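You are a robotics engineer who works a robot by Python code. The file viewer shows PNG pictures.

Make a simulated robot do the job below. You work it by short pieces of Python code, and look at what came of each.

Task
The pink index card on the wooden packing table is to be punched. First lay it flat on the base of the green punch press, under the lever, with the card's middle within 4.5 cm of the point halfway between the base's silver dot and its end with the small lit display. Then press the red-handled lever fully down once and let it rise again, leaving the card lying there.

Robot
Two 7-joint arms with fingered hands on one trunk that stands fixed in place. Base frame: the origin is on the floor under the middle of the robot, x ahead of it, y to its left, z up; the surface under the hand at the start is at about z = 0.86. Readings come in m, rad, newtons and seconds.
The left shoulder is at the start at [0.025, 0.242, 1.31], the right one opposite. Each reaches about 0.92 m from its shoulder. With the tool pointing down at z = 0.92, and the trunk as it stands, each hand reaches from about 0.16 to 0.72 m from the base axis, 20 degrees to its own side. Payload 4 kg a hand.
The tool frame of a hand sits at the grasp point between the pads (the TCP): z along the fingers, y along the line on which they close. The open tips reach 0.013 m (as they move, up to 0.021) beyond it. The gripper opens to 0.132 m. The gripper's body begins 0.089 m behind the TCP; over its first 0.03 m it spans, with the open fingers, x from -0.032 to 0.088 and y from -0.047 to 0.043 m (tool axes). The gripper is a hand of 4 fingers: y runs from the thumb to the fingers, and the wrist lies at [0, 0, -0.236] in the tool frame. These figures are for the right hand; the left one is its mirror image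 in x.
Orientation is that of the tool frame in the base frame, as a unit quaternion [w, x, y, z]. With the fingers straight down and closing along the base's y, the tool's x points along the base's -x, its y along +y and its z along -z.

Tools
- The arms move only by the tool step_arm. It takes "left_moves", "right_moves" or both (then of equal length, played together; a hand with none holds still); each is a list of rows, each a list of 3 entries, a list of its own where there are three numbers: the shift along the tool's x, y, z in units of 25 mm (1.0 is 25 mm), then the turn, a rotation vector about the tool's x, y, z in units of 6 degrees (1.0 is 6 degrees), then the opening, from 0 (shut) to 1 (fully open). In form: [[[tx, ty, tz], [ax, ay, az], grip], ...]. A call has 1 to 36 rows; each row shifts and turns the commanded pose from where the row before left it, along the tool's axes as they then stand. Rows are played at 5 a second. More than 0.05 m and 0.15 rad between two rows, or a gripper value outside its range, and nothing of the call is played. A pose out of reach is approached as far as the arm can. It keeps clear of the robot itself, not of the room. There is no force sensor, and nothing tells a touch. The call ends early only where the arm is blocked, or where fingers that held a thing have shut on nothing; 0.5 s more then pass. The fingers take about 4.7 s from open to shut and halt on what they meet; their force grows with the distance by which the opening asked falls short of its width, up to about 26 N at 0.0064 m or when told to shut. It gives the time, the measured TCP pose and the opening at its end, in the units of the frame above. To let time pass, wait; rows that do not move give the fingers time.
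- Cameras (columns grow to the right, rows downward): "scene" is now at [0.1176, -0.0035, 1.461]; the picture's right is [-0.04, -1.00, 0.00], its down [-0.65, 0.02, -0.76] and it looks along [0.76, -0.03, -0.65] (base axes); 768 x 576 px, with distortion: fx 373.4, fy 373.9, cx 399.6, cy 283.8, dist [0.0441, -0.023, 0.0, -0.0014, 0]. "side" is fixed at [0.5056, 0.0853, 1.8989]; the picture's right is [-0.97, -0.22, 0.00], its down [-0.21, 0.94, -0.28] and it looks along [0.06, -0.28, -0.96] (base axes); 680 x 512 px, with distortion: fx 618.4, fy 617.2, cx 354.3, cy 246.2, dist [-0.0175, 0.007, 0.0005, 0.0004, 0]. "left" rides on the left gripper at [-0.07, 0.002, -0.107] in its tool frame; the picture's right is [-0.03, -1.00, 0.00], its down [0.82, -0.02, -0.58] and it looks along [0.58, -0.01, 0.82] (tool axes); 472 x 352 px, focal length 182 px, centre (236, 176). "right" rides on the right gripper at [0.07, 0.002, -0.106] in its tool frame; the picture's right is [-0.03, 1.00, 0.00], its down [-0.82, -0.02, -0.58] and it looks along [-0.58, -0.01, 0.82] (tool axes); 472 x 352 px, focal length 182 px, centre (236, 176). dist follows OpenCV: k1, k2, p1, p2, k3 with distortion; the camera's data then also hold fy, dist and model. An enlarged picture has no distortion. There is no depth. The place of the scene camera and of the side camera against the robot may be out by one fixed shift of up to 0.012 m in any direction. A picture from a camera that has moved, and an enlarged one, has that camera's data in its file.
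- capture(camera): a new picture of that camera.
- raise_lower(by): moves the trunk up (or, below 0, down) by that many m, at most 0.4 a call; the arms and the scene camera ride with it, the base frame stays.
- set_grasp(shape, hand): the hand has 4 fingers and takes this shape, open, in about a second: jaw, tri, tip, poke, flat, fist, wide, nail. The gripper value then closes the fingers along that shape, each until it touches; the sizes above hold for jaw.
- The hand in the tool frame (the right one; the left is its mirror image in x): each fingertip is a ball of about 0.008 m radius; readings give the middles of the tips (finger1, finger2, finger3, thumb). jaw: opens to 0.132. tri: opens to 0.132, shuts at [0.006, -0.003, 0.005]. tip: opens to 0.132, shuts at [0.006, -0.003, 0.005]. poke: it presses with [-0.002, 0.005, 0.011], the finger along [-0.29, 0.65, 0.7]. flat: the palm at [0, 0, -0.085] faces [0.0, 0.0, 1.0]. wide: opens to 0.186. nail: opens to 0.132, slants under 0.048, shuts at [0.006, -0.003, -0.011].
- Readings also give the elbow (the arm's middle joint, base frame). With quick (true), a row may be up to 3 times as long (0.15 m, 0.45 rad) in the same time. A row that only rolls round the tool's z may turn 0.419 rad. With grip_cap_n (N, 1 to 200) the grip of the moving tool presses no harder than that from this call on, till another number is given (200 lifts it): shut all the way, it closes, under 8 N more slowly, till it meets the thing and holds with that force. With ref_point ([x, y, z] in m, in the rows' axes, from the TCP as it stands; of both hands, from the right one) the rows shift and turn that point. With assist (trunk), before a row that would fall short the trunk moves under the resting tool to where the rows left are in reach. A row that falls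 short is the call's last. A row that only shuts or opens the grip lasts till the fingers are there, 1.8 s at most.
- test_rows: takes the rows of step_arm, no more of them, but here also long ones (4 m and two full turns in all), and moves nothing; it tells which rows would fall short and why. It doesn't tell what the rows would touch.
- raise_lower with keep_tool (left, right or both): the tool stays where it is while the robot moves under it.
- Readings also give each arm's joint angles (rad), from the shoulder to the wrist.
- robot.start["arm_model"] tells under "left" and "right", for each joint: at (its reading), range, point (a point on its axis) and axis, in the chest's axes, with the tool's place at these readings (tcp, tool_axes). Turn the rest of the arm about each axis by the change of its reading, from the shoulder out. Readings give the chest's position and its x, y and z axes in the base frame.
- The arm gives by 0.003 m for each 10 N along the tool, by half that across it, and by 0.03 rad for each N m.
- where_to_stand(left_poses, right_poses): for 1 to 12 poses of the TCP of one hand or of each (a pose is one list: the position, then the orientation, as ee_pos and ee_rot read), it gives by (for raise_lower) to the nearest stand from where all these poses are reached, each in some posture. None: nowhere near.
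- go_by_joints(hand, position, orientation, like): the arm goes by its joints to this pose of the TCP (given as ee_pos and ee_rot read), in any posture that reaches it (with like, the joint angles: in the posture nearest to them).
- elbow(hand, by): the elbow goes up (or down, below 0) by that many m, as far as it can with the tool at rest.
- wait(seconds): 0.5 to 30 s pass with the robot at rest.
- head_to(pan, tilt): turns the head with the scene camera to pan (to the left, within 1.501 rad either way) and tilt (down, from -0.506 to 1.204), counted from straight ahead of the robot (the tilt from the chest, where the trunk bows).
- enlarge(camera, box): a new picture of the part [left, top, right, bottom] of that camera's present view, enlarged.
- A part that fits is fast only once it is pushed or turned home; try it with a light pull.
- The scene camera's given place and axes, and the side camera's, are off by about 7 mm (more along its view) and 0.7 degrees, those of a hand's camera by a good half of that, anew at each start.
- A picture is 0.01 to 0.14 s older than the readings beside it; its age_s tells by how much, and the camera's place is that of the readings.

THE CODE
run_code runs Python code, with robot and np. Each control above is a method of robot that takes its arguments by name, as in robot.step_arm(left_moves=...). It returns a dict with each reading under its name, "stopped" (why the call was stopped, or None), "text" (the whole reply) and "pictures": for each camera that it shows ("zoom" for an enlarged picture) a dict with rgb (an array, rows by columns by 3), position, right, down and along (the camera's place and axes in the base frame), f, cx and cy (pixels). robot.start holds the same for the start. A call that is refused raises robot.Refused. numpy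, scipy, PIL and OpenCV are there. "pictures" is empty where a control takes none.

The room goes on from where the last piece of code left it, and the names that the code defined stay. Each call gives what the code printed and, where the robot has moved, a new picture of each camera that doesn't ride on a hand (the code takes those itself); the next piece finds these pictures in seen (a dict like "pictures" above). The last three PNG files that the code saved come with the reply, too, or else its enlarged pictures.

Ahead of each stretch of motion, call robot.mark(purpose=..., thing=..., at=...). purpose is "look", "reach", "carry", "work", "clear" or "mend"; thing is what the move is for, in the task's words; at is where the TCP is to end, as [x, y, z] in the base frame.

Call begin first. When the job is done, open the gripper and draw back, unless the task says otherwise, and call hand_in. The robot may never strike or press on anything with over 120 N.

Request:
begin()

```text
The code runs in /workdir/runs/start0.
clock: 0.0
left_ee_pos: [0.4498, 0.1424, 1.3318]
left_ee_rot: [-0.001, -0.001, 1.0, 0.001]
left_opening: 0.1319
left_shape: jaw
left_fingertips: [[-0.0179, 0.0738, 0.0056], [0.0173, 0.074, 0.0052], [0.018, -0.0743, 0.0054], [-0.018, -0.0745, 0.0043]]
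left_joint angles: [1.916, 0.562, -1.264, 1.655, -1.222, 2.011, -0.356]
left_elbow: [0.3189, 0.4039, 1.4213]
right_ee_pos: [0.5689, -0.3014, 1.325]
right_ee_rot: [0.001, -0.001, 1.0, 0.0]
right_opening: 0.1318
right_shape: jaw
right_fingertips: [[0.0176, 0.0743, 0.0052], [-0.0181, 0.0735, 0.005], [-0.0179, -0.0741, 0.0051], [0.0178, -0.0735, 0.005]]
right_joint angles: [1.946, 0.654, -1.428, 1.168, -1.436, 2.011, 2.136]
right_elbow: [0.3056, -0.4337, 1.4179]
trunk travel left (down, up): [-0.536, 0.219]
chest position: [0.0057, -0.0005, 1.3095]
chest axes: [[0.9998, 0.0, -0.0185], [0.0, 1.0, 0.0], [0.0185, 0.0, 0.9998]]
head pan, tilt: [-0.035, 0.71]
at 0 s; pictures: scene, side
```

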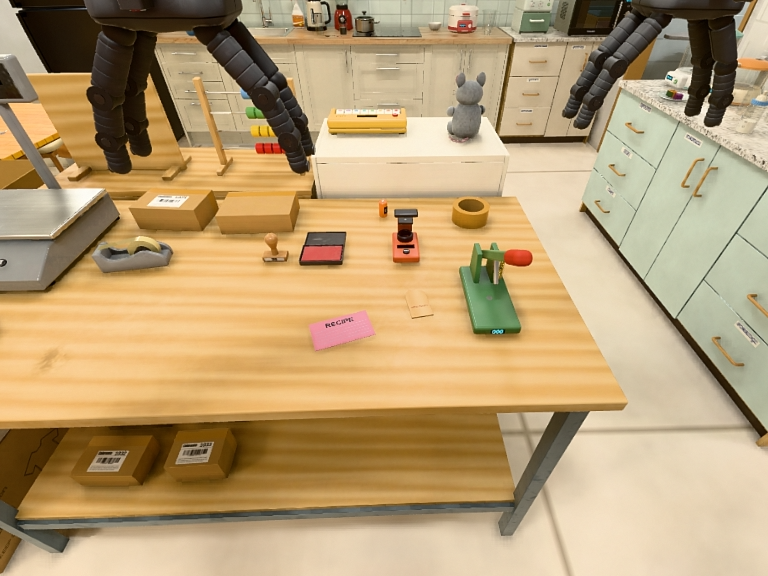

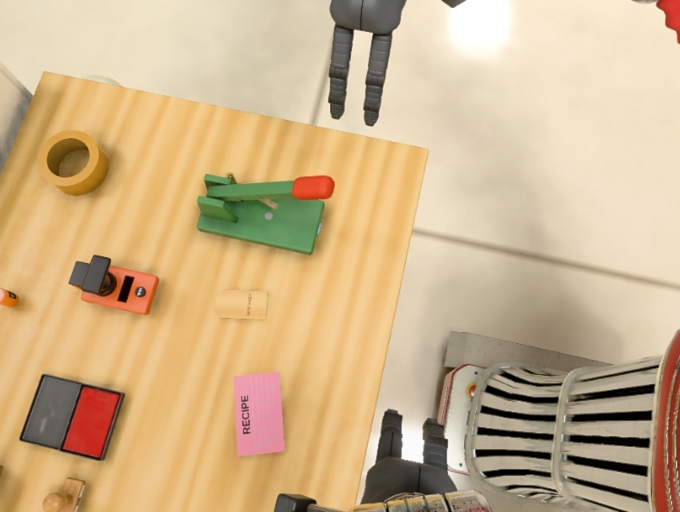

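```python
import json
print(robot.start.keys())
for k,v in robot.start.items():
    if k not in('pictures','text'): print(k, v)
for k,v in robot.start['pictures'].items():
    print(k,{a:b for a,b in v.items() if a!='rgb'})
z1=robot.enlarge(camera='scene',box=[440,225,560,345])
z2=robot.enlarge(camera='side',box=[185,150,345,270])
z3=robot.enlarge(camera='scene',box=[290,280,450,380])
print(z1['text'])
for z in (z1,z2,z3):
    print({a:b for a,b in z['pictures']['zoom'].items() if a!='rgb'}, z['pictures']['zoom']['rgb'].shape)
```

```text
dict_keys(['stopped', 'text', 'clock', 'left_ee_pos', 'left_ee_rot', 'left_opening', 'left_shape', 'left_fingertips', 'left_joint angles', 'left_elbow', 'right_ee_pos', 'right_ee_rot', 'right_opening', 'right_shape', 'right_fingertips', 'right_joint angles', 'right_elbow', 'trunk travel left (down, up)', 'chest position', 'chest axes', 'head pan, tilt', 'pictures', 'arm_model'])
stopped None
clock 0.0
left_ee_pos [0.4498, 0.1424, 1.3318]
left_ee_rot [-0.001, -0.001, 1.0, 0.001]
left_opening 0.1319
left_shape jaw
left_fingertips [[-0.0179, 0.0738, 0.0056], [0.0173, 0.074, 0.0052], [0.018, -0.0743, 0.0054], [-0.018, -0.0745, 0.0043]]
left_joint angles [1.916, 0.562, -1.264, 1.655, -1.222, 2.011, -0.356]
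left_elbow [0.3189, 0.4039, 1.4213]
right_ee_pos [0.5689, -0.3014, 1.325]
right_ee_rot [0.001, -0.001, 1.0, 0.0]
right_opening 0.1318
right_shape jaw
right_fingertips [[0.0176, 0.0743, 0.0052], [-0.0181, 0.0735, 0.005], [-0.0179, -0.0741, 0.0051], [0.0178, -0.0735, 0.005]]
right_joint angles [1.946, 0.654, -1.428, 1.168, -1.436, 2.011, 2.136]
right_elbow [0.3056, -0.4337, 1.4179]
trunk travel left (down, up) [-0.536, 0.219]
chest position [0.0057, -0.0005, 1.3095]
chest axes [[0.9998, 0.0, -0.0185], [0.0, 1.0, 0.0], [0.0185, 0.0, 0.9998]]
head pan, tilt [-0.035, 0.71]
arm_model {'left': {'at': [1.9155, 0.56217, -1.26275, 1.65475, -1.2226, 2.01062, -0.3557], 'range': [[-1.15192, 2.96706], [-0.40143, 2.56563], [-2.56563, 2.56563], [0.03491, 2.51327], [-2.86234, 2.86234], [-2.00713, 2.00713], [-3.00197, 3.00197]], 'point': [[0.0188, 0.1704, 0.0015], [0.0188, 0.2424, 0.0015], [0.1032, 0.299, 0.0319], [0.3118, 0.406, 0.117], [0.3693, 0.3318, 0.172], [0.4375, 0.1435, 0.2679], [0.4385, 0.1435, 0.2129]], 'axis': [[0.0, -1.0, 0.0], [-0.3388, 0.0, 0.9408], [-0.796, -0.5331, -0.2867], [0.4749, -0.2565, -0.8418], [-0.3071, 0.8481, -0.4317], [0.9372, 0.3482, 0.0173], [-0.0185, 0.0001, 0.9998]], 'slides': [False, False, False, False, False, False, False], 'tcp': [0.4419, 0.1435, 0.0315], 'tool_axes': [[-0.9998, 0.0, -0.0185], [0.0, 1.0, -0.0001], [0.0185, -0.0001, -0.9998]]}, 'right': {'at': [1.94622, 0.6538, -1.42733, 1.16797, -1.4371, 2.01079, 2.13593], 'range': [[-1.15192, 2.96706], [-0.40143, 2.56563], [-2.56563, 2.56563], [0.03491, 2.51327], [-2.86234, 2.86234], [-2.00713, 2.00713], [-3.00197, 3.00197]], 'point': [[0.0188, -0.1704, 0.0015], [0.0188, -0.2424, 0.0015], [0.0971, -0.3069, 0.0325], [0.2954, -0.4332, 0.1156], [0.3892, -0.4094, 0.1656], [0.557, -0.3019, 0.2633], [0.5581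, -0.3019, 0.2083]], 'axis': [[0.0, -1.0, 0.0], [0.3676, 0.0, -0.93], [0.7382, -0.6082, 0.2918], [-0.4447, -0.1135, 0.8885], [0.7561, 0.4842, 0.4403], [-0.5352, 0.8447, -0.0099], [0.0188, 0.0002, -0.9998]], 'slides': [False, False, False, False, False, False, False], 'tcp': [0.5615, -0.3019, 0.027], 'tool_axes': [[-0.9998, 0.0003, -0.0188], [0.0002, 1.0, 0.0002], [0.0188, 0.0002, -0.9998]]}}
scene {'position': array([ 0.1176, -0.0035,  1.461 ]), 'right': array([-0.035 , -0.9994,  0.    ]), 'down': array([-0.6519,  0.0228, -0.7579]), 'along': array([ 0.7575, -0.0265, -0.6523]), 'f': 373.4, 'cx': 399.6, 'cy': 283.8, 'fy': 373.9, 'dist': array([ 0.0441, -0.023 ,  0.    , -0.0014,  0.    ]), 'model': 'radial', 'age_s': 0.028}
right {'position': array([ 0.5006, -0.2989,  1.4301]), 'right': array([ 2.660e-02,  9.997e-01, -8.000e-04]), 'down': array([ 0.8164, -0.0214,  0.5771]), 'along': array([ 0.5768, -0.016 , -0.8167]), 'f': 182.2, 'cx': 236.0, 'cy': 176.0, 'age_s': 0.032}
left {'position': array([0.5186, 0.1454, 1.4364]), 'right': array([ 2.410e-02, -9.997e-01, -7.000e-04]), 'down': array([-0.8148, -0.02  ,  0.5794]), 'along': array([-0.5792, -0.0134, -0.8151]), 'f': 182.2, 'cx': 236.0, 'cy': 176.0, 'age_s': 0.042}
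side {'position': array([0.5056, 0.0853, 1.8989]), 'right': array([-0.9747, -0.2234,  0.    ]), 'down': array([-0.2143,  0.9351, -0.2822]), 'along': array([ 0.063 , -0.2751, -0.9593]), 'f': 618.4, 'cx': 354.3, 'cy': 246.2, 'fy': 617.2, 'dist': array([-0.0175,  0.007 ,  0.0005,  0.0004,  0.    ]), 'model': 'radial', 'age_s': 0.042}
4.82 times; it has an f, cx and cy of its own
{'position': array([ 0.1176, -0.0035,  1.461 ]), 'right': array([-0.035 , -0.9994,  0.    ]), 'down': array([-0.6519,  0.0228, -0.7579]), 'along': array([ 0.7575, -0.0265, -0.6523]), 'f': 1798.1, 'cx': -97.3, 'cy': 282.1, 'age_s': 0.028} (576, 768, 3)
{'position': array([0.5056, 0.0853, 1.8989]), 'right': array([-0.9747, -0.2234,  0.    ]), 'down': array([-0.2143,  0.9351, -0.2822]), 'along': array([ 0.063 , -0.2751, -0.9593]), 'f': 2621.8, 'cx': 719.3, 'cy': 410.8, 'age_s': 0.042} (513, 680, 3)
{'position': array([ 0.1176, -0.0035,  1.461 ]), 'right': array([-0.035 , -0.9994,  0.    ]), 'down': array([-0.6519,  0.0228, -0.7579]), 'along': array([ 0.7575, -0.0265, -0.6523]), 'f': 1799.0, 'cx': 525.3, 'cy': 66.4, 'age_s': 0.028} (576, 768, 3)
at 0 s; pictures: 002_zoom.png, 003_zoom.png, 004_zoom.png
```

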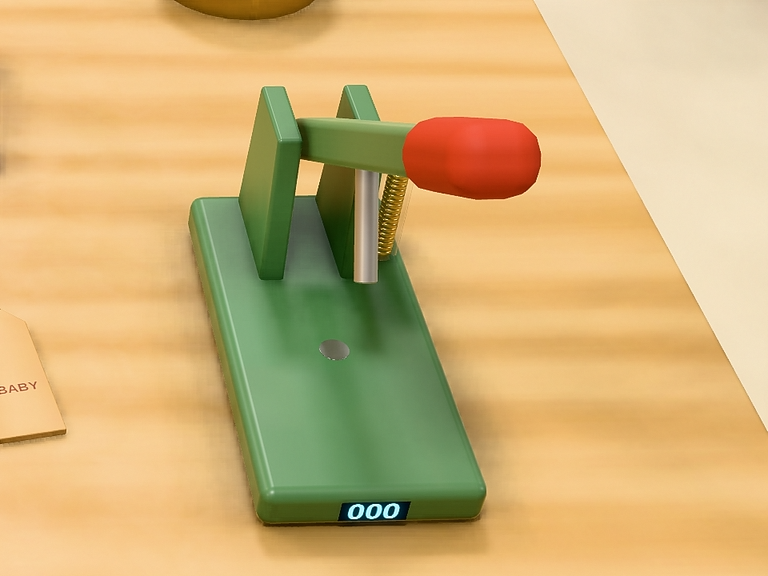

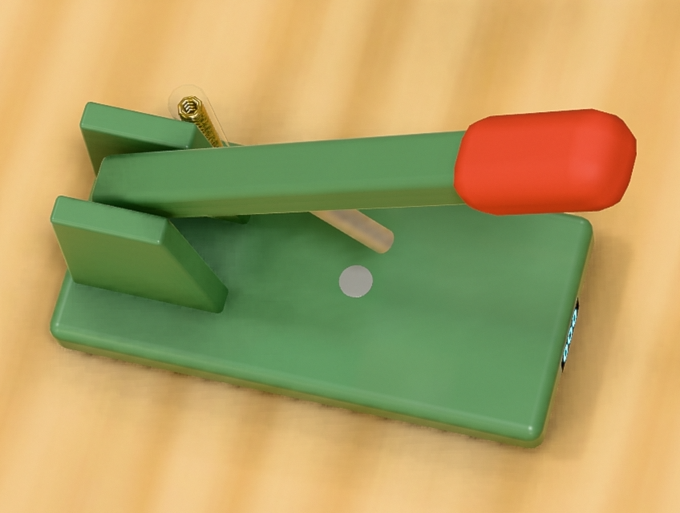

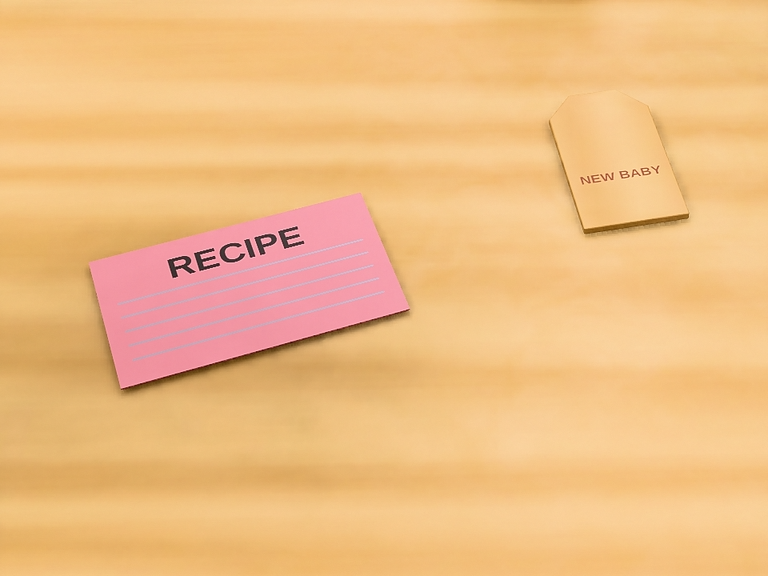

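```python
from PIL import Image
import cv2
z4=robot.enlarge(camera='side',box=[195,365,325,463])
z5=robot.enlarge(camera='scene',box=[302,300,382,360])
cl=robot.capture(camera='left'); cr=robot.capture(camera='right')
a=np.hstack([cl['pictures']['left']['rgb'],cr['pictures']['right']['rgb']])
Image.fromarray(z4['pictures']['zoom']['rgb']).save('a.png')
Image.fromarray(z5['pictures']['zoom']['rgb']).save('b.png')
Image.fromarray(a).resize((a.shape[1]*3//2,a.shape[0]*3//2),Image.LANCZOS).save('c.png')
for z in (z4,z5):
    print({a:b for a,b in z['pictures']['zoom'].items() if a!='rgb'}, z['pictures']['zoom']['rgb'].shape)
```

```text
{'position': array([0.5056, 0.0853, 1.8989]), 'right': array([-0.9747, -0.2234,  0.    ]), 'down': array([-0.2143,  0.9351, -0.2822]), 'along': array([ 0.063 , -0.2751, -0.9593]), 'f': 3216.0, 'cx': 831.6, 'cy': -619.6, 'age_s': 0.042} (513, 680, 3)
{'position': array([ 0.1176, -0.0035,  1.461 ]), 'right': array([-0.035 , -0.9994,  0.    ]), 'down': array([-0.6519,  0.0228, -0.7579]), 'along': array([ 0.7575, -0.0265, -0.6523]), 'f': 3593.8, 'cx': 935.7, 'cy': -155.1, 'age_s': 0.028} (576, 768, 3)
at 0 s; pictures: a.png, b.png, c.png
```

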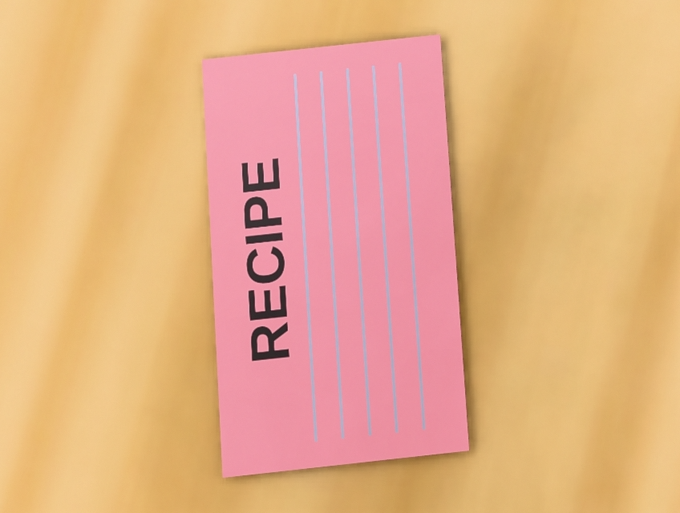

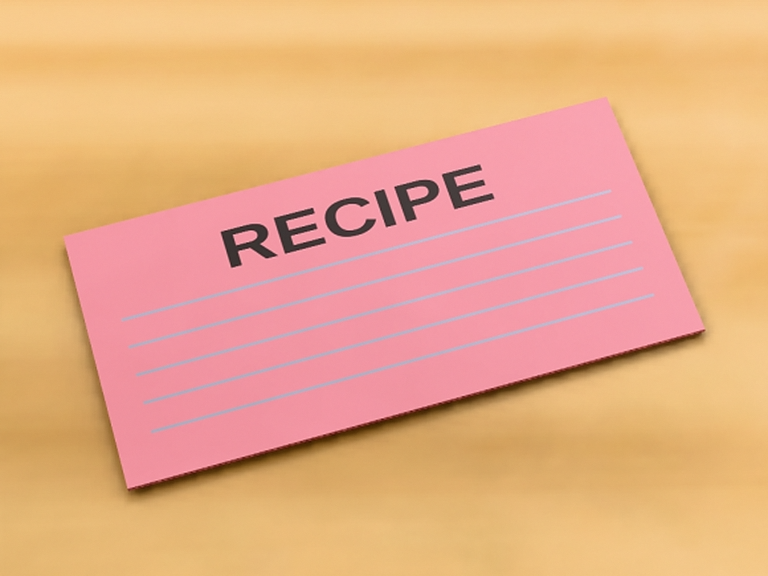

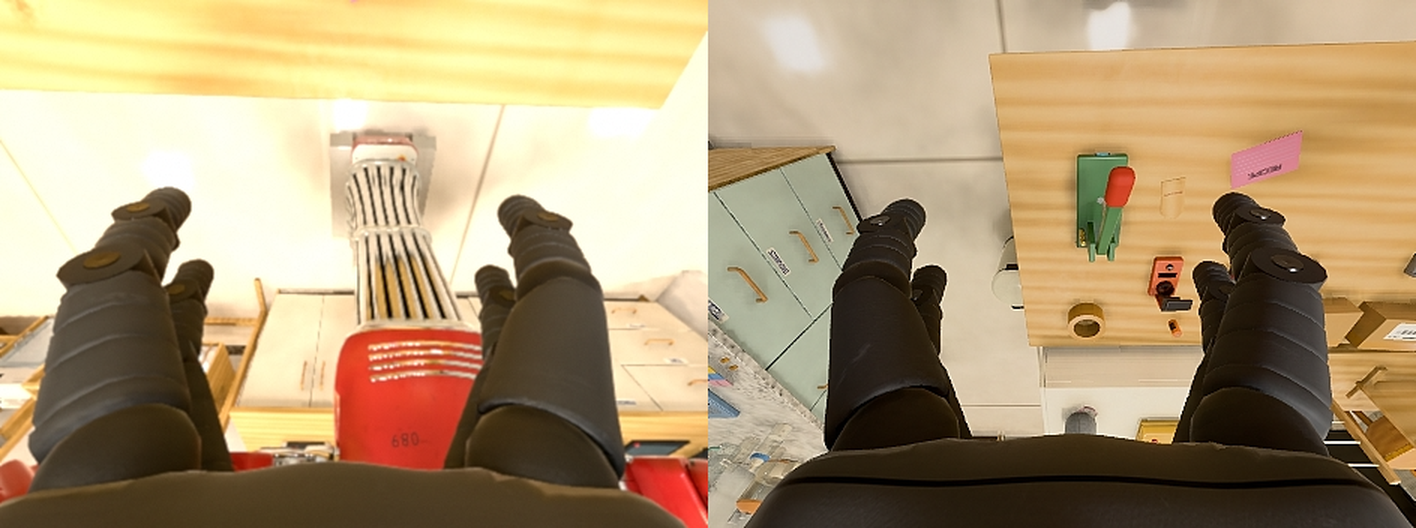

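```python
from scipy.spatial.transform import Rotation as Rot
np.set_printoptions(precision=4,suppress=True)
def ray(c,u,v):
    if 'dist' in c and c.get('dist') is not None:
        K=np.array([[c['f'],0,c['cx']],[0,c.get('fy',c['f']),c['cy']],[0,0,1]])
        p=cv2.undistortPoints(np.array([[[u,v]]],float),K,np.array(c['dist'],float))[0,0]
    else:
        p=((u-c['cx'])/c['f'],(v-c['cy'])/c['f'])
    d=np.array(c['along'])+p[0]*np.array(c['right'])+p[1]*np.array(c['down'])
    return np.array(c['position'],float),d/np.linalg.norm(d)
def onz(c,u,v,z):
    o,d=ray(c,u,v); return o+d*(z-o[2])/d[2]
def tri(*obs):
    A=np.zeros((3,3));b=np.zeros(3);rs=[]
    for c,u,v in obs:
        o,d=ray(c,u,v);M=np.eye(3)-np.outer(d,d);A+=M;b+=M@o;rs.append((o,M))
    p=np.linalg.solve(A,b)
    return p,[round(float(np.linalg.norm(M@(p-o))),4) for o,M in rs]
def proj(c,p):
    q=np.array(p)-np.array(c['position']);x=q@c['right'];y=q@c['down'];z=q@c['along']
    x/=z;y/=z
    if c.get('dist') is not None:
        k1,k2,p1,p2,k3=c['dist'];r=x*x+y*y;s=1+k1*r+k2*r*r+k3*r**3
        x,y=x*s+2*p1*x*y+p2*(r+2*x*x),y*s+p1*(r+2*y*y)+2*p2*x*y
    return np.array([c['f']*x+c['cx'],c.get('fy',c['f'])*y+c['cy']])
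Z=lambda z:z['pictures']['zoom']
S0=robot.start['pictures']
cs=[((64,236),(223,477)),((607,97),(203,59)),((705,329),(439,35)),((128,488),(469,450))]
C=[]
for a,b in cs:
    p,e=tri((Z(z5),*a),(Z(z4),*b));C.append(p);print(p,e,onz(Z(z5),*a,0.86),onz(Z(z4),*b,0.86))
C=np.array(C);print(C.mean(0),[np.linalg.norm(C[i]-C[(i+1)%4]) for i in range(4)])
print('dot',tri((Z(z1),334,350),(Z(z2),355.5,281)))
print('display',tri((Z(z1),373,511),(Z(z2),570,336)))
print('pin tip',tri((Z(z1),366,281),(Z(z2),386,241)))
print('cheek L top front-left',tri((Z(z1),278,140),(Z(z2),160,243)))
print('cheek L top back-left',tri((Z(z1),263,88),(Z(z2),53,219)))
print('cheek R top back-right',tri((Z(z1),365,86),(Z(z2),88,103)))
print('base near-left',tri((Z(z1),262,492),(Z(z2),535,433)))
print('base near-right',tri((Z(z1),482,487),(Z(z2),588,223)))
print('base far-left',tri((Z(z1),194,202),(Z(z2),56,329)))
print('handle centre',tri((Z(z1),472,157),(Z(z2),546,162)))
print('table corner',tri((S0['scene'],627,403),(S0['side'],428,149)))
print('table corner far',tri((S0['scene'],516,197),(S0['side'],43,72)))
for p in [(0,419),(300,411),(620,403)]: print(onz(S0['scene'],*p,0.86))
for p in [(428,149),(395,320),(360,497)]: print(onz(S0['side'],*p,0.86))
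z6=robot.enlarge(camera='right',box=[215,90,335,180])
z7=robot.enlarge(camera='right',box=[330,75,410,135])
```

```text
[0.6749 0.1702 0.8722] [0.0013, 0.0013] [0.6861 0.1751 0.86  ] [0.6772 0.17   0.86  ]
[0.7156 0.0515 0.8711] [0.0006, 0.0006] [0.7267 0.0532 0.86  ] [0.718  0.0505 0.86  ]
[0.6458 0.0278 0.8682] [0.0008, 0.0008] [0.6529 0.0289 0.86  ] [0.647  0.0266 0.86  ]
[0.6044 0.1465 0.8701] [0.0016, 0.0016] [0.6124 0.1507 0.86  ] [0.6058 0.1456 0.86  ]
[0.6602 0.099  0.8704] [np.float64(0.12554260639269046), np.float64(0.07385436040582061), np.float64(0.12577180462575574), np.float64(0.07434480522639406)]
dot (array([ 0.7294, -0.2268,  0.8858]), [0.0008, 0.0008])
display (array([ 0.64  , -0.2268,  0.8731]), [0.0004, 0.0004])
pin tip (array([ 0.7088, -0.2268,  0.9462]), [0.001, 0.001])
cheek L top front-left (array([ 0.7879, -0.2006,  0.9655]), [0.001, 0.001])
cheek L top back-left (array([ 0.8302, -0.2012,  0.9655]), [0.0013, 0.0013])
cheek R top back-right (array([ 0.8312, -0.2506,  0.9646]), [0.0019, 0.0019])
base near-left (array([ 0.6424, -0.1786,  0.8848]), [0.0012, 0.0012])
base near-right (array([ 0.6431, -0.2733,  0.8832]), [0.0007, 0.0007])
base far-left (array([ 0.8424, -0.1789,  0.8868]), [0.0004, 0.0004])
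handle centre (array([ 0.6372, -0.2279,  1.0672]), [0.0017, 0.0017])
table corner (array([ 0.4833, -0.4305,  0.8482]), [0.0001, 0.0001])
table corner far (array([ 1.2299, -0.422 ,  0.868 ]), [0.0054, 0.0054])
[0.4856 0.6664 0.86  ]
[0.4795 0.1589 0.86  ]
[ 0.4765 -0.4097  0.86  ]
[ 0.4835 -0.4247  0.86  ]
[ 0.4776 -0.1009  0.86  ]
[0.4735 0.1855 0.86  ]
at 0 s; pictures: 009_zoom.png, 010_zoom.png
```

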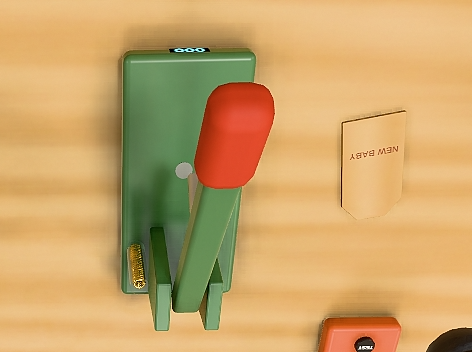

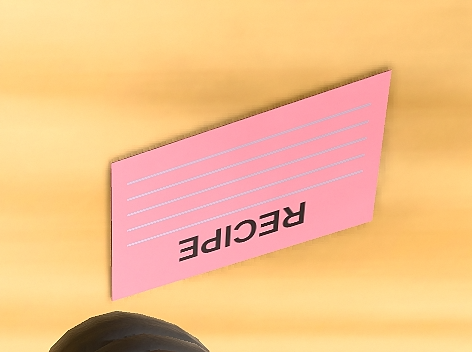

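```python
from scipy.optimize import least_squares
from scipy.spatial.transform import Slerp
AM=robot.start['arm_model']
def q2R(q): return Rot.from_quat([q[1],q[2],q[3],q[0]]).as_matrix()
def R2q(R):
    q=Rot.from_matrix(R).as_quat(); return [float(q[3]),float(q[0]),float(q[1]),float(q[2])]
Rz=lambda d:Rot.from_euler('z',d,degrees=True).as_matrix()
Ry=lambda d:Rot.from_euler('y',d,degrees=True).as_matrix()
Rx=lambda d:Rot.from_euler('x',d,degrees=True).as_matrix()
DOWN=np.diag([-1.,1,-1])
def fk(h,q,st):
    m=AM[h];R=np.eye(3);t=np.zeros(3);pts=[]
    for i in range(7):
        p=np.array(m['point'][i]);a=np.array(m['axis'][i]);a=a/np.linalg.norm(a)
        pts.append(R@p+t)
        Ri=Rot.from_rotvec(a*(q[i]-m['at'][i])).as_matrix()
        t=t+R@(p-Ri@p);R=R@Ri
    Cx=np.array(st['chest axes']).T;cp=np.array(st['chest position'])
    return Cx@(R@np.array(m['tcp'])+t)+cp, Cx@R@np.array(m['tool_axes']).T,[Cx@p+cp for p in pts]
st=robot.start
for h in('left','right'):
    p,R,pts=fk(h,st[h+'_joint angles'],st);print(p,st[h+'_ee_pos'],R,pts[3],pts[5])
HU=np.array([[0,1,0],[0,0,1],[1,0,0.]]).T   # z forward, y up
HD=np.array([[0,-1,0],[0,0,-1],[1,0,0.]]).T # z forward, y down
P=lambda p,R:[float(x) for x in p]+R2q(R)
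for nm,kw in dict(
 L=dict(left_poses=[P([0.665,0.09,0.873],Rz(19)@DOWN),P([0.515,0.0,0.873],Rz(90)@DOWN)]),
 Rcard=dict(right_poses=[P([0.665,0.09,0.873],Rz(19)@DOWN)]),
 RU=dict(right_poses=[P([0.40,0.0,0.863],HU),P([0.45,0.0,0.863],HU),P([0.62,-0.227,0.885],Ry(22)@HU)]),
 RD=dict(right_poses=[P([0.40,0.0,0.863],HD),P([0.45,0.0,0.863],HD),P([0.62,-0.227,0.885],Ry(22)@HD)]),
 Rl=dict(right_poses=[P([0.645,-0.227,1.11],DOWN),P([0.60,-0.227,0.96],DOWN)]),
 ).items():
    try: print(nm,robot.where_to_stand(**kw)['text'])
    except Exception as e: print(nm,e)
```

```text
[0.4479 0.1431 1.3326] [0.4498, 0.1424, 1.3318] [[-0.9999  0.0006 -0.0007]
 [ 0.0006  1.      0.0012]
 [ 0.0007  0.0012 -0.9999]] [0.3196 0.4054 1.4208] [0.4481 0.1428 1.5691]
[ 0.5674 -0.3024  1.3258] [0.5689, -0.3014, 1.325] [[-0.9999  0.0002 -0.001 ]
 [ 0.0002  1.      0.0005]
 [ 0.001   0.0005 -0.9999]] [ 0.3032 -0.4338  1.4195] [ 0.5676 -0.3025  1.5621]
L by: -0.3
Rcard by: None
RU by: 0.0
RD by: 0.0
Rl by: -0.1
at 0 s; pictures: scene, side
```

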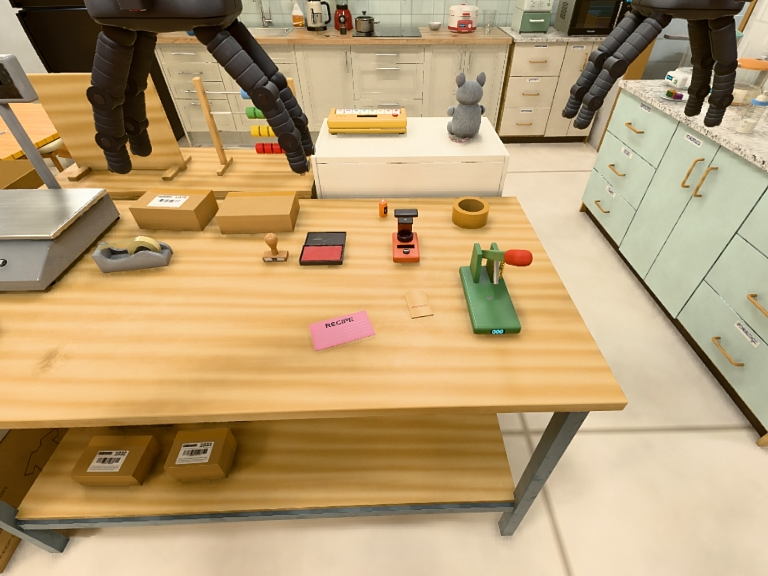

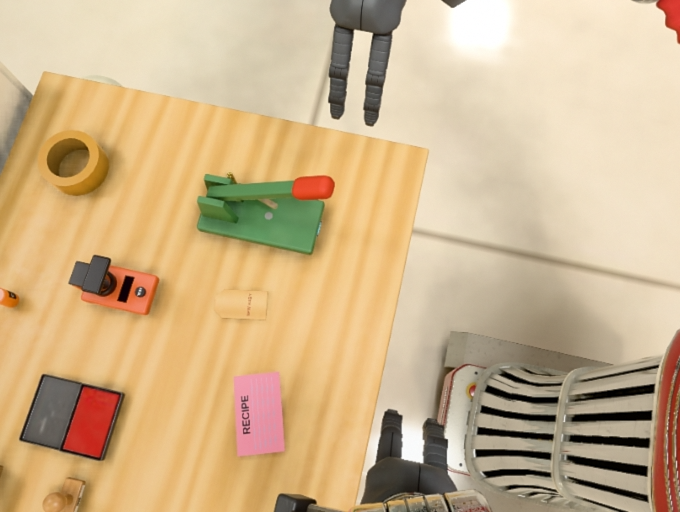

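```python
from PIL import ImageDraw
def tips(st,h): return np.array(st[h+'_ee_pos'])+np.array(st[h+'_fingertips'])@q2R(st[h+'_ee_rot']).T
def draw_tips(c,st,hs=('left','right'),sc=1):
    im=Image.fromarray(c['rgb']);im=im.resize((im.width*sc,im.height*sc),Image.LANCZOS);d=ImageDraw.Draw(im)
    for h in hs:
        for i,p in enumerate(tips(st,h)):
            dep=(p-c['position'])@c['along']
            if dep<0.02: continue
            v=p-c['position'];v/=np.linalg.norm(v);a=np.cross(v,[0.3,0.2,1]);a/=np.linalg.norm(a);b=np.cross(v,a)
            pl=[tuple((proj(c,p+0.008*(np.cos(t)*a+np.sin(t)*b))+.5)*sc-.5) for t in np.linspace(0,2*np.pi,30)]
            d.line(pl,fill=(0,255,0));d.text(pl[0],h[0]+str(i),fill=(255,0,0))
    return im
f1=robot.enlarge(camera='side',box=[305,70,405,145])
f2=robot.enlarge(camera='side',box=[365,390,465,465])
f3=robot.enlarge(camera='scene',box=[70,10,330,205])
f4=robot.enlarge(camera='scene',box=[550,0,760,157])
a=Image.new('RGB',(1360,513));a.paste(draw_tips(Z(f1),st),(0,0));a.paste(draw_tips(Z(f2),st),(680,0));a.save('a.png')
draw_tips(Z(f3),st).save('b.png');draw_tips(Z(f4),st).save('c.png')
```

```text
at 0 s; pictures: a.png, b.png, c.png
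```

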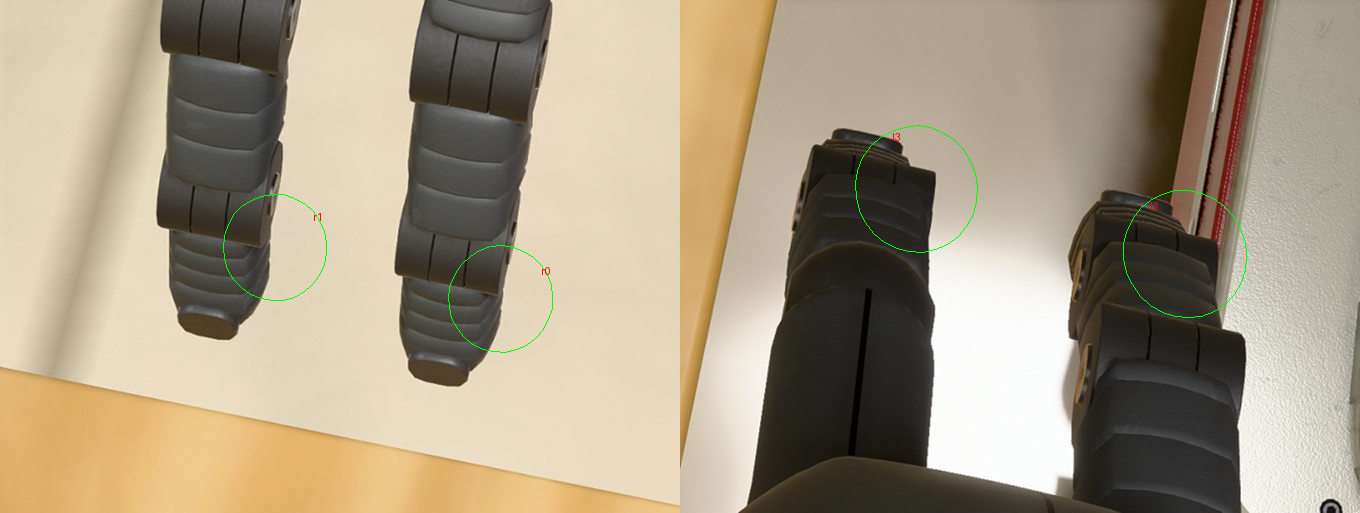

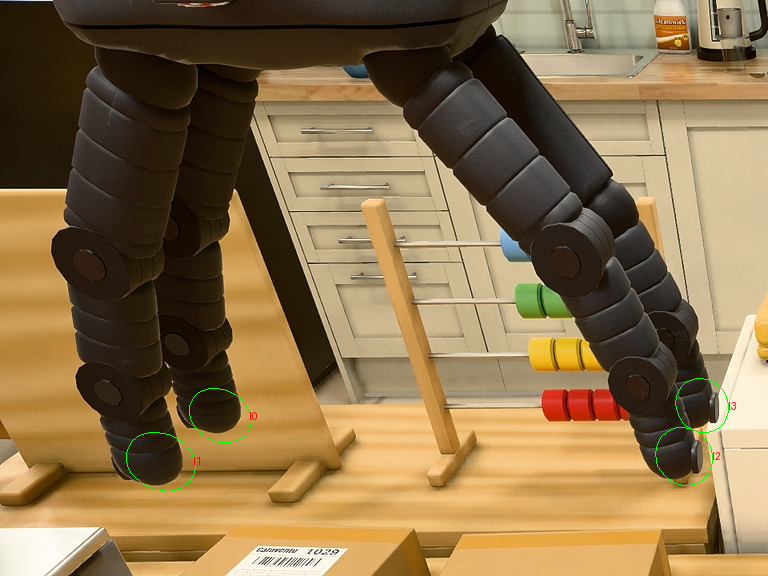

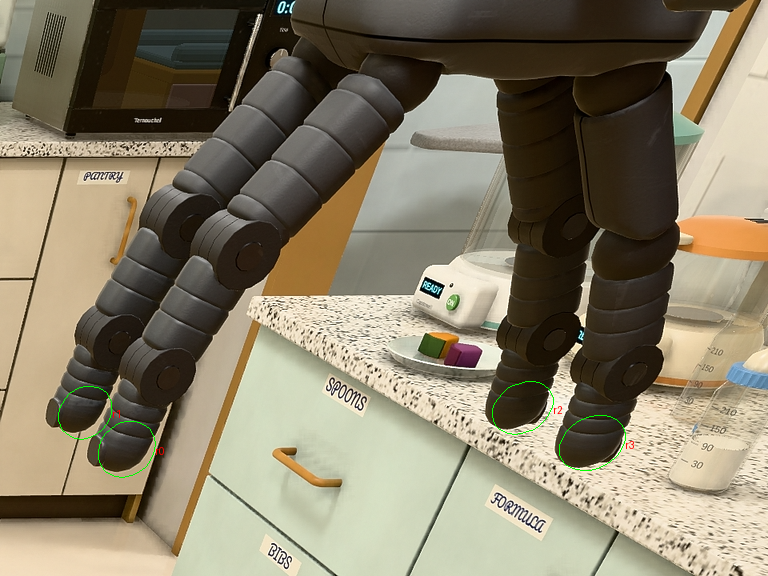

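```python
g1=robot.enlarge(camera='right',box=[70,115,200,212])
g2=robot.enlarge(camera='right',box=[295,115,425,212])
g3=robot.enlarge(camera='left',box=[50,110,180,207])
g4=robot.enlarge(camera='left',box=[290,110,420,207])
a=Image.new('RGB',(944,704))
for i,(g,h) in enumerate(((g1,'right'),(g2,'right'),(g3,'left'),(g4,'left'))): a.paste(draw_tips(Z(g),st,(h,)),(472*(i%2),352*(i//2)))
a.save('a.png')
e1=robot.enlarge(camera='scene',box=[560,360,660,435])
e2=robot.enlarge(camera='side',box=[370,110,480,193])
e3=robot.enlarge(camera='right',box=[160,15,240,75])
e4=robot.enlarge(camera='left',box=[392,35,472,95])
a=Image.new('RGB',(1448,576));a.paste(Image.fromarray(Z(e1)['rgb']),(0,0));a.paste(Image.fromarray(Z(e2)['rgb']),(768,0));a.save('b.png')
Image.fromarray(np.hstack([Z(e3)['rgb'],Z(e4)['rgb']])).save('c.png')
```

```text
at 0 s; pictures: a.png, b.png, c.png
```

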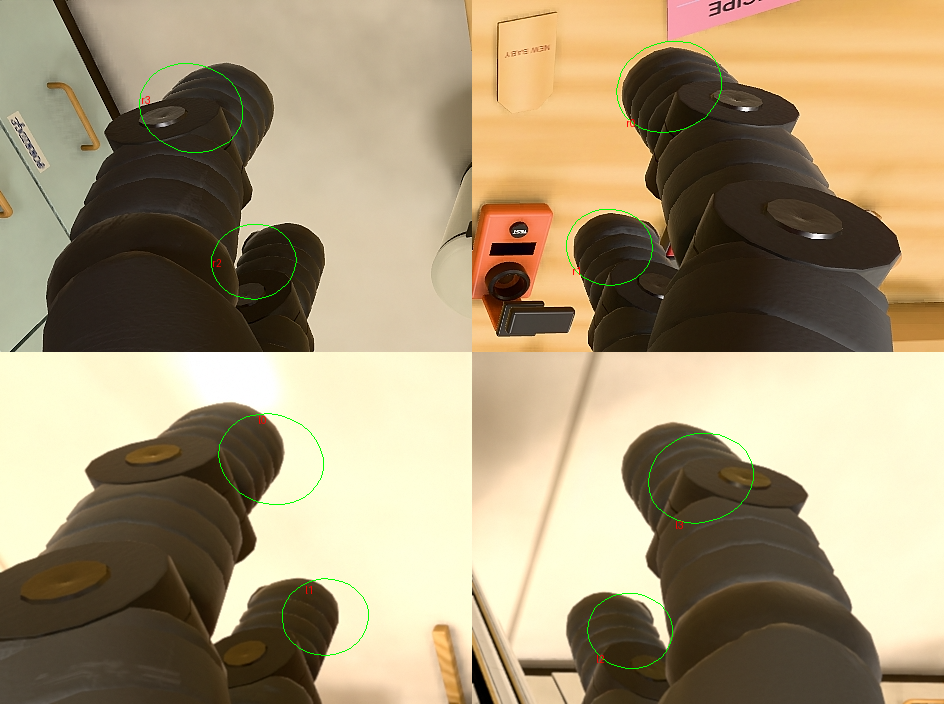

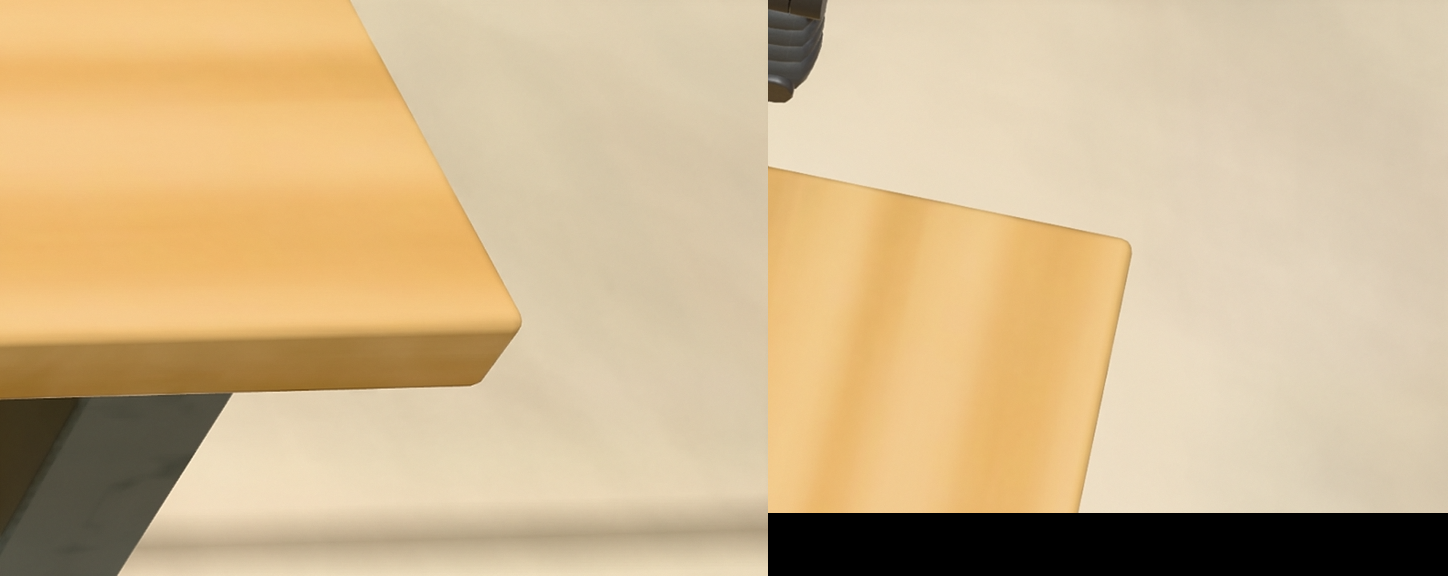

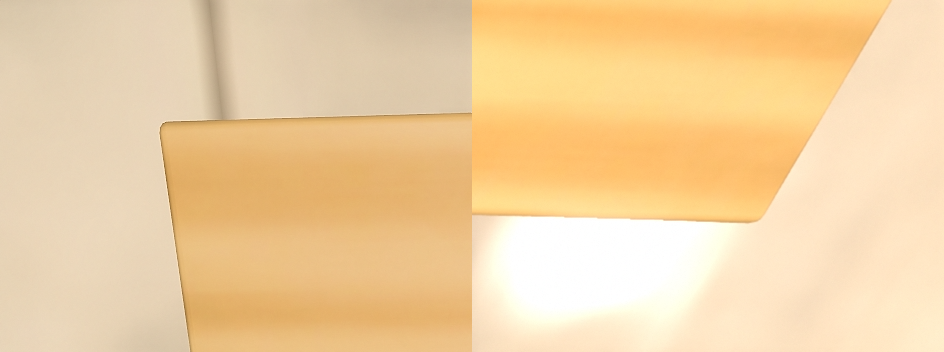

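```python
CAMS=['scene','side','left','right']
def corr(c,e):
    A=np.array([c['right'],c['down'],c['along']]).T
    u,_,vt=np.linalg.svd(A);A=u@vt
    B=A@Rot.from_rotvec(e[3:]).as_matrix()
    d=dict(c);d['position']=np.array(c['position'])+A@e[:3];d['right'],d['down'],d['along']=B.T;return d
OBS=[] # (cam name, cam dict, point name or xyz, uv, sigma in m)
def ob(n,c,p,uv,s=0.0006): OBS.append((n,{k:v for k,v in c.items() if k!='rgb'},p,np.array(uv,float),s))
for i,(a,b) in enumerate(cs):
    ob('scene',Z(z5),'c%d'%i,a);ob('side',Z(z4),'c%d'%i,b)
for i,uv in enumerate([(373,221),(113,300),(112,162),(391,69)]): ob('right',Z(z7),'c%d'%i,uv,0.0012)
ob('scene',Z(z1),'dot',(334,350));ob('side',Z(z2),'dot',(355.5,281));ob('right',Z(z6),'dot',(184,170.5),0.001)
ob('scene',Z(z1),'disp',(373,511));ob('side',Z(z2),'disp',(570,336));ob('right',Z(z6),'disp',(189,49.5),0.001)
ob('scene',Z(e1),'tc',(525,327),0.0015);ob('side',Z(e2),'tc',(1134-768,241),0.0015);ob('right',Z(e3),'tc',(159,122),0.0015);ob('left',Z(e4),'tc',(759-472,223),0.002)
NOM={'right':np.array([[.018,.074,.005],[-.018,.074,.005],[-.018,-.074,.005],[.018,-.074,.005]])};NOM['left']=NOM['right']*[-1,1,1]
TL=np.array(st['left_ee_pos'])+NOM['left']@q2R(st['left_ee_rot']).T;TR=np.array(st['right_ee_pos'])+NOM['right']@q2R(st['right_ee_rot']).T
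for p,uv in zip(TL,[(212,408),(152,457),(672,454),(691,404)]): ob('scene',Z(f3),p,uv,0.0015)
for p,uv in zip(TR,[(126,446),(84,408),(514,404),(586,441)]): ob('scene',Z(f4),p,uv,0.0015)
ob('side',Z(f1),TR[1],(219,282),0.002);ob('side',Z(f1),TR[0],(449,330),0.002)
ob('side',Z(f2),TL[3],(858-680,192),0.002);ob('side',Z(f2),TL[2],(1127-680,254),0.002)
ob('right',Z(g1),TR[3],(226,106),0.001);ob('right',Z(g1),TR[2],(285,259),0.001);ob('right',Z(g2),TR[0],(672-472,91),0.001);ob('right',Z(g2),TR[1],(613-472,249),0.001)
ob('left',Z(g3),TL[0],(234,446-352),0.001);ob('left',Z(g3),TL[1],(299,615-352),0.001);ob('left',Z(g4),TL[3],(672-472,466-352),0.001);ob('left',Z(g4),TL[2],(608-472,629-352),0.001)
PT={'c%d'%i:C[i] for i in range(4)};PT.update(dot=np.array([.729,-.227,.885]),disp=np.array([.64,-.227,.873]),tc=np.array([.48,-.425,.86]))
EXTRA=[]
def ba():
    global ERR,PT
    names=list(PT)
    def f(x):
        E={n:x[6*i:6*i+6] for i,n in enumerate(CAMS)};Q={n:x[24+3*i:27+3*i] for i,n in enumerate(names)}
        r=[]
        for n,c,p,uv,s in OBS:
            cc=corr(c,E[n]);q=Q[p] if isinstance(p,str) else p
            o,d=ray(cc,*uv);v=q-o;r+=list((v-d*(v@d))/s)
        for n in CAMS:
            s=(0.009,0.012) if n in('scene','side') else (0.004,0.007)
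            r+=list(E[n][:3]/s[0])+list(E[n][3:]/s[1])
        zc=np.mean([Q['c%d'%i][2] for i in range(4)])
        r+=[(Q['c%d'%i][2]-zc)/0.0002 for i in range(4)]+[(Q['tc'][2]+0.003-zc)/0.001]
        for g in EXTRA: r+=list(g(Q,E))
        return np.array(r)
    x0=np.concatenate([np.zeros(24)]+[PT[n] for n in names])
    s=least_squares(f,x0,x_scale=0.01);sd=np.sqrt(np.diag(np.linalg.inv(s.jac.T@s.jac)))
    ERR={n:s.x[6*i:6*i+6] for i,n in enumerate(CAMS)}
    print('cost',2*s.cost,len(OBS)*2)
    for n in CAMS: print(n,ERR[n])
    for i,n in enumerate(names): PT[n]=s.x[24+3*i:27+3*i];print(n,PT[n],sd[24+3*i:27+3*i])
ba()
K=lambda n,c:corr(c,ERR[n])
C=np.array([PT['c%d'%i] for i in range(4)]);print(C.mean(0),[np.linalg.norm(C[i]-C[(i+1)%4]) for i in range(4)])
```

```text
cost 15.345372458482206 84
scene [ 0.0025 -0.0025 -0.001  -0.0096  0.0008 -0.0037]
side [ 0.0065 -0.005  -0.0082 -0.0037  0.0018  0.006 ]
left [ 0.0043  0.0013  0.0017 -0.0009  0.0045  0.0002]
right [-0.0029  0.0002 -0.0046  0.     -0.0038 -0.005 ]
c0 [0.6719 0.1691 0.866 ] [0.003  0.0018 0.0037]
c1 [0.7119 0.049  0.866 ] [0.003  0.0015 0.0037]
c2 [0.6403 0.0252 0.866 ] [0.0026 0.0013 0.0037]
c3 [0.6   0.145 0.866] [0.0027 0.0017 0.0037]
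dot [ 0.7227 -0.2299  0.8856] [0.0027 0.0016 0.0037]
disp [ 0.6323 -0.2294  0.8746] [0.0024 0.0015 0.0035]
tc [ 0.4713 -0.4273  0.8629] [0.0021 0.0027 0.0037]
[0.656  0.0971 0.866 ] [np.float64(0.12654838827027212), np.float64(0.07544003544738856), np.float64(0.12634818019232635), np.float64(0.075800662709978)]
at 0 s; pictures: none, as the robot has not moved
```

```python
a1,a2,a6=K('scene',Z(z1)),K('side',Z(z2)),K('right',Z(z6))
print('pin tip',tri((a1,366,281),(a2,386,241)))
print('cheek L top front-left',tri((a1,278,140),(a2,160,243)))
print('cheek L top back-left',tri((a1,263,88),(a2,53,219),(a6,218,329)))
print('cheek R top back-right',tri((a1,365,86),(a2,88,103),(a6,156,330)))
print('base near-left',tri((a1,262,492),(a2,535,433),(a6,252,54)))
print('base near-right',tri((a1,482,487),(a2,588,223),(a6,127,56)))
print('handle centre',tri((a1,472,157),(a2,546,162),(a6,235,135)))
for p in [(0,345),(250,338),(500,331)]: print(onz(K('scene',Z(e1)),*p,0.863))
print(onz(K('side',Z(e2)),1081-768,510,0.863),onz(K('side',S0['side']),360,497,0.863),onz(K('right',S0['right']),471,27,0.863))
def ik(h,p,R,q0,st,w=0.02):
    lo,hi=np.array(AM[h]['range']).T
    def f(q):
        pp,RR,_=fk(h,q,st);return np.concatenate([(pp-p)*5,Rot.from_matrix(RR@R.T).as_rotvec(),w*(q-q0)])
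    s=least_squares(f,np.clip(q0,lo+1e-3,hi-1e-3),bounds=(lo,hi));return s.x,np.linalg.norm(s.fun[:6])
def wts(**kw):
    try: return robot.where_to_stand(**kw)['text']
    except Exception as e: return str(e)
for x,y in((0.66,0.085),(0.65,0.115),(0.645,0.11)):
  for tilt in(0,5,10,15,20):
    print(x,y,tilt,wts(left_poses=[P([x,y,0.878],Rz(18.4)@Ry(-tilt)@DOWN)]))
for y,yaw in((0,0),(0,25),(0.05,25),(-0.05,0),(-0.1,0),(-0.05,20)):
    print(y,yaw,[wts(right_poses=[P([0.39,y-0.05*np.sin(np.radians(yaw)),0.865],Rz(yaw)@H),P([0.445,y,0.865],Rz(yaw)@H),P([0.61,-0.23,0.885],Ry(22)@H),P([0.64,-0.23,1.11],DOWN),P([0.595,-0.23,0.96],DOWN)],left_poses=[P([0.65,0.11,0.878],Rz(18.4)@DOWN)]*5) for H in(HU,HD)])
```

```text
pin tip (array([ 0.7021, -0.2298,  0.9465]), [0.0002, 0.0002])
cheek L top front-left (array([ 0.7826, -0.2043,  0.9637]), [0.0005, 0.0005])
cheek L top back-left (array([ 0.8255, -0.2052,  0.9629]), [0.0003, 0.0004, 0.0001])
cheek R top back-right (array([ 0.8261, -0.2547,  0.9624]), [0.0, 0.0001, 0.0001])
base near-left (array([ 0.6355, -0.1827,  0.8833]), [0.0027, 0.0007, 0.0021])
base near-right (array([ 0.6344, -0.2759,  0.8853]), [0.0009, 0.0007, 0.0016])
handle centre (array([ 0.6288, -0.2292,  1.0705]), [0.0006, 0.001, 0.0009])
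[ 0.4699 -0.3031  0.863 ]
[ 0.4699 -0.3617  0.863 ]
[ 0.4699 -0.4206  0.863 ]
[ 0.4707 -0.3395  0.863 ] [0.4674 0.1863 0.863 ] [0.472 0.263 0.863]
0.66 0.085 0 by: -0.3
0.66 0.085 5 by: -0.3
0.66 0.085 10 by: -0.3
0.66 0.085 15 by: -0.3
0.66 0.085 20 by: -0.3
0.65 0.115 0 by: -0.3
0.65 0.115 5 by: -0.3
0.65 0.115 10 by: -0.3
0.65 0.115 15 by: -0.3
0.65 0.115 20 by: -0.2
0.645 0.11 0 by: -0.3
0.645 0.11 5 by: -0.3
0.645 0.11 10 by: -0.3
0.645 0.11 15 by: -0.3
0.645 0.11 20 by: -0.2
0 0 ['by: -0.2', 'by: -0.2']
0 25 ['by: -0.2', 'by: -0.2']
0.05 25 ['by: -0.2', 'by: -0.2']
-0.05 0 ['by: -0.2', 'by: -0.2']
-0.1 0 ['by: -0.1', 'by: -0.2']
-0.05 20 ['by: -0.2', 'by: -0.2']
at 0 s; pictures: scene, side
```

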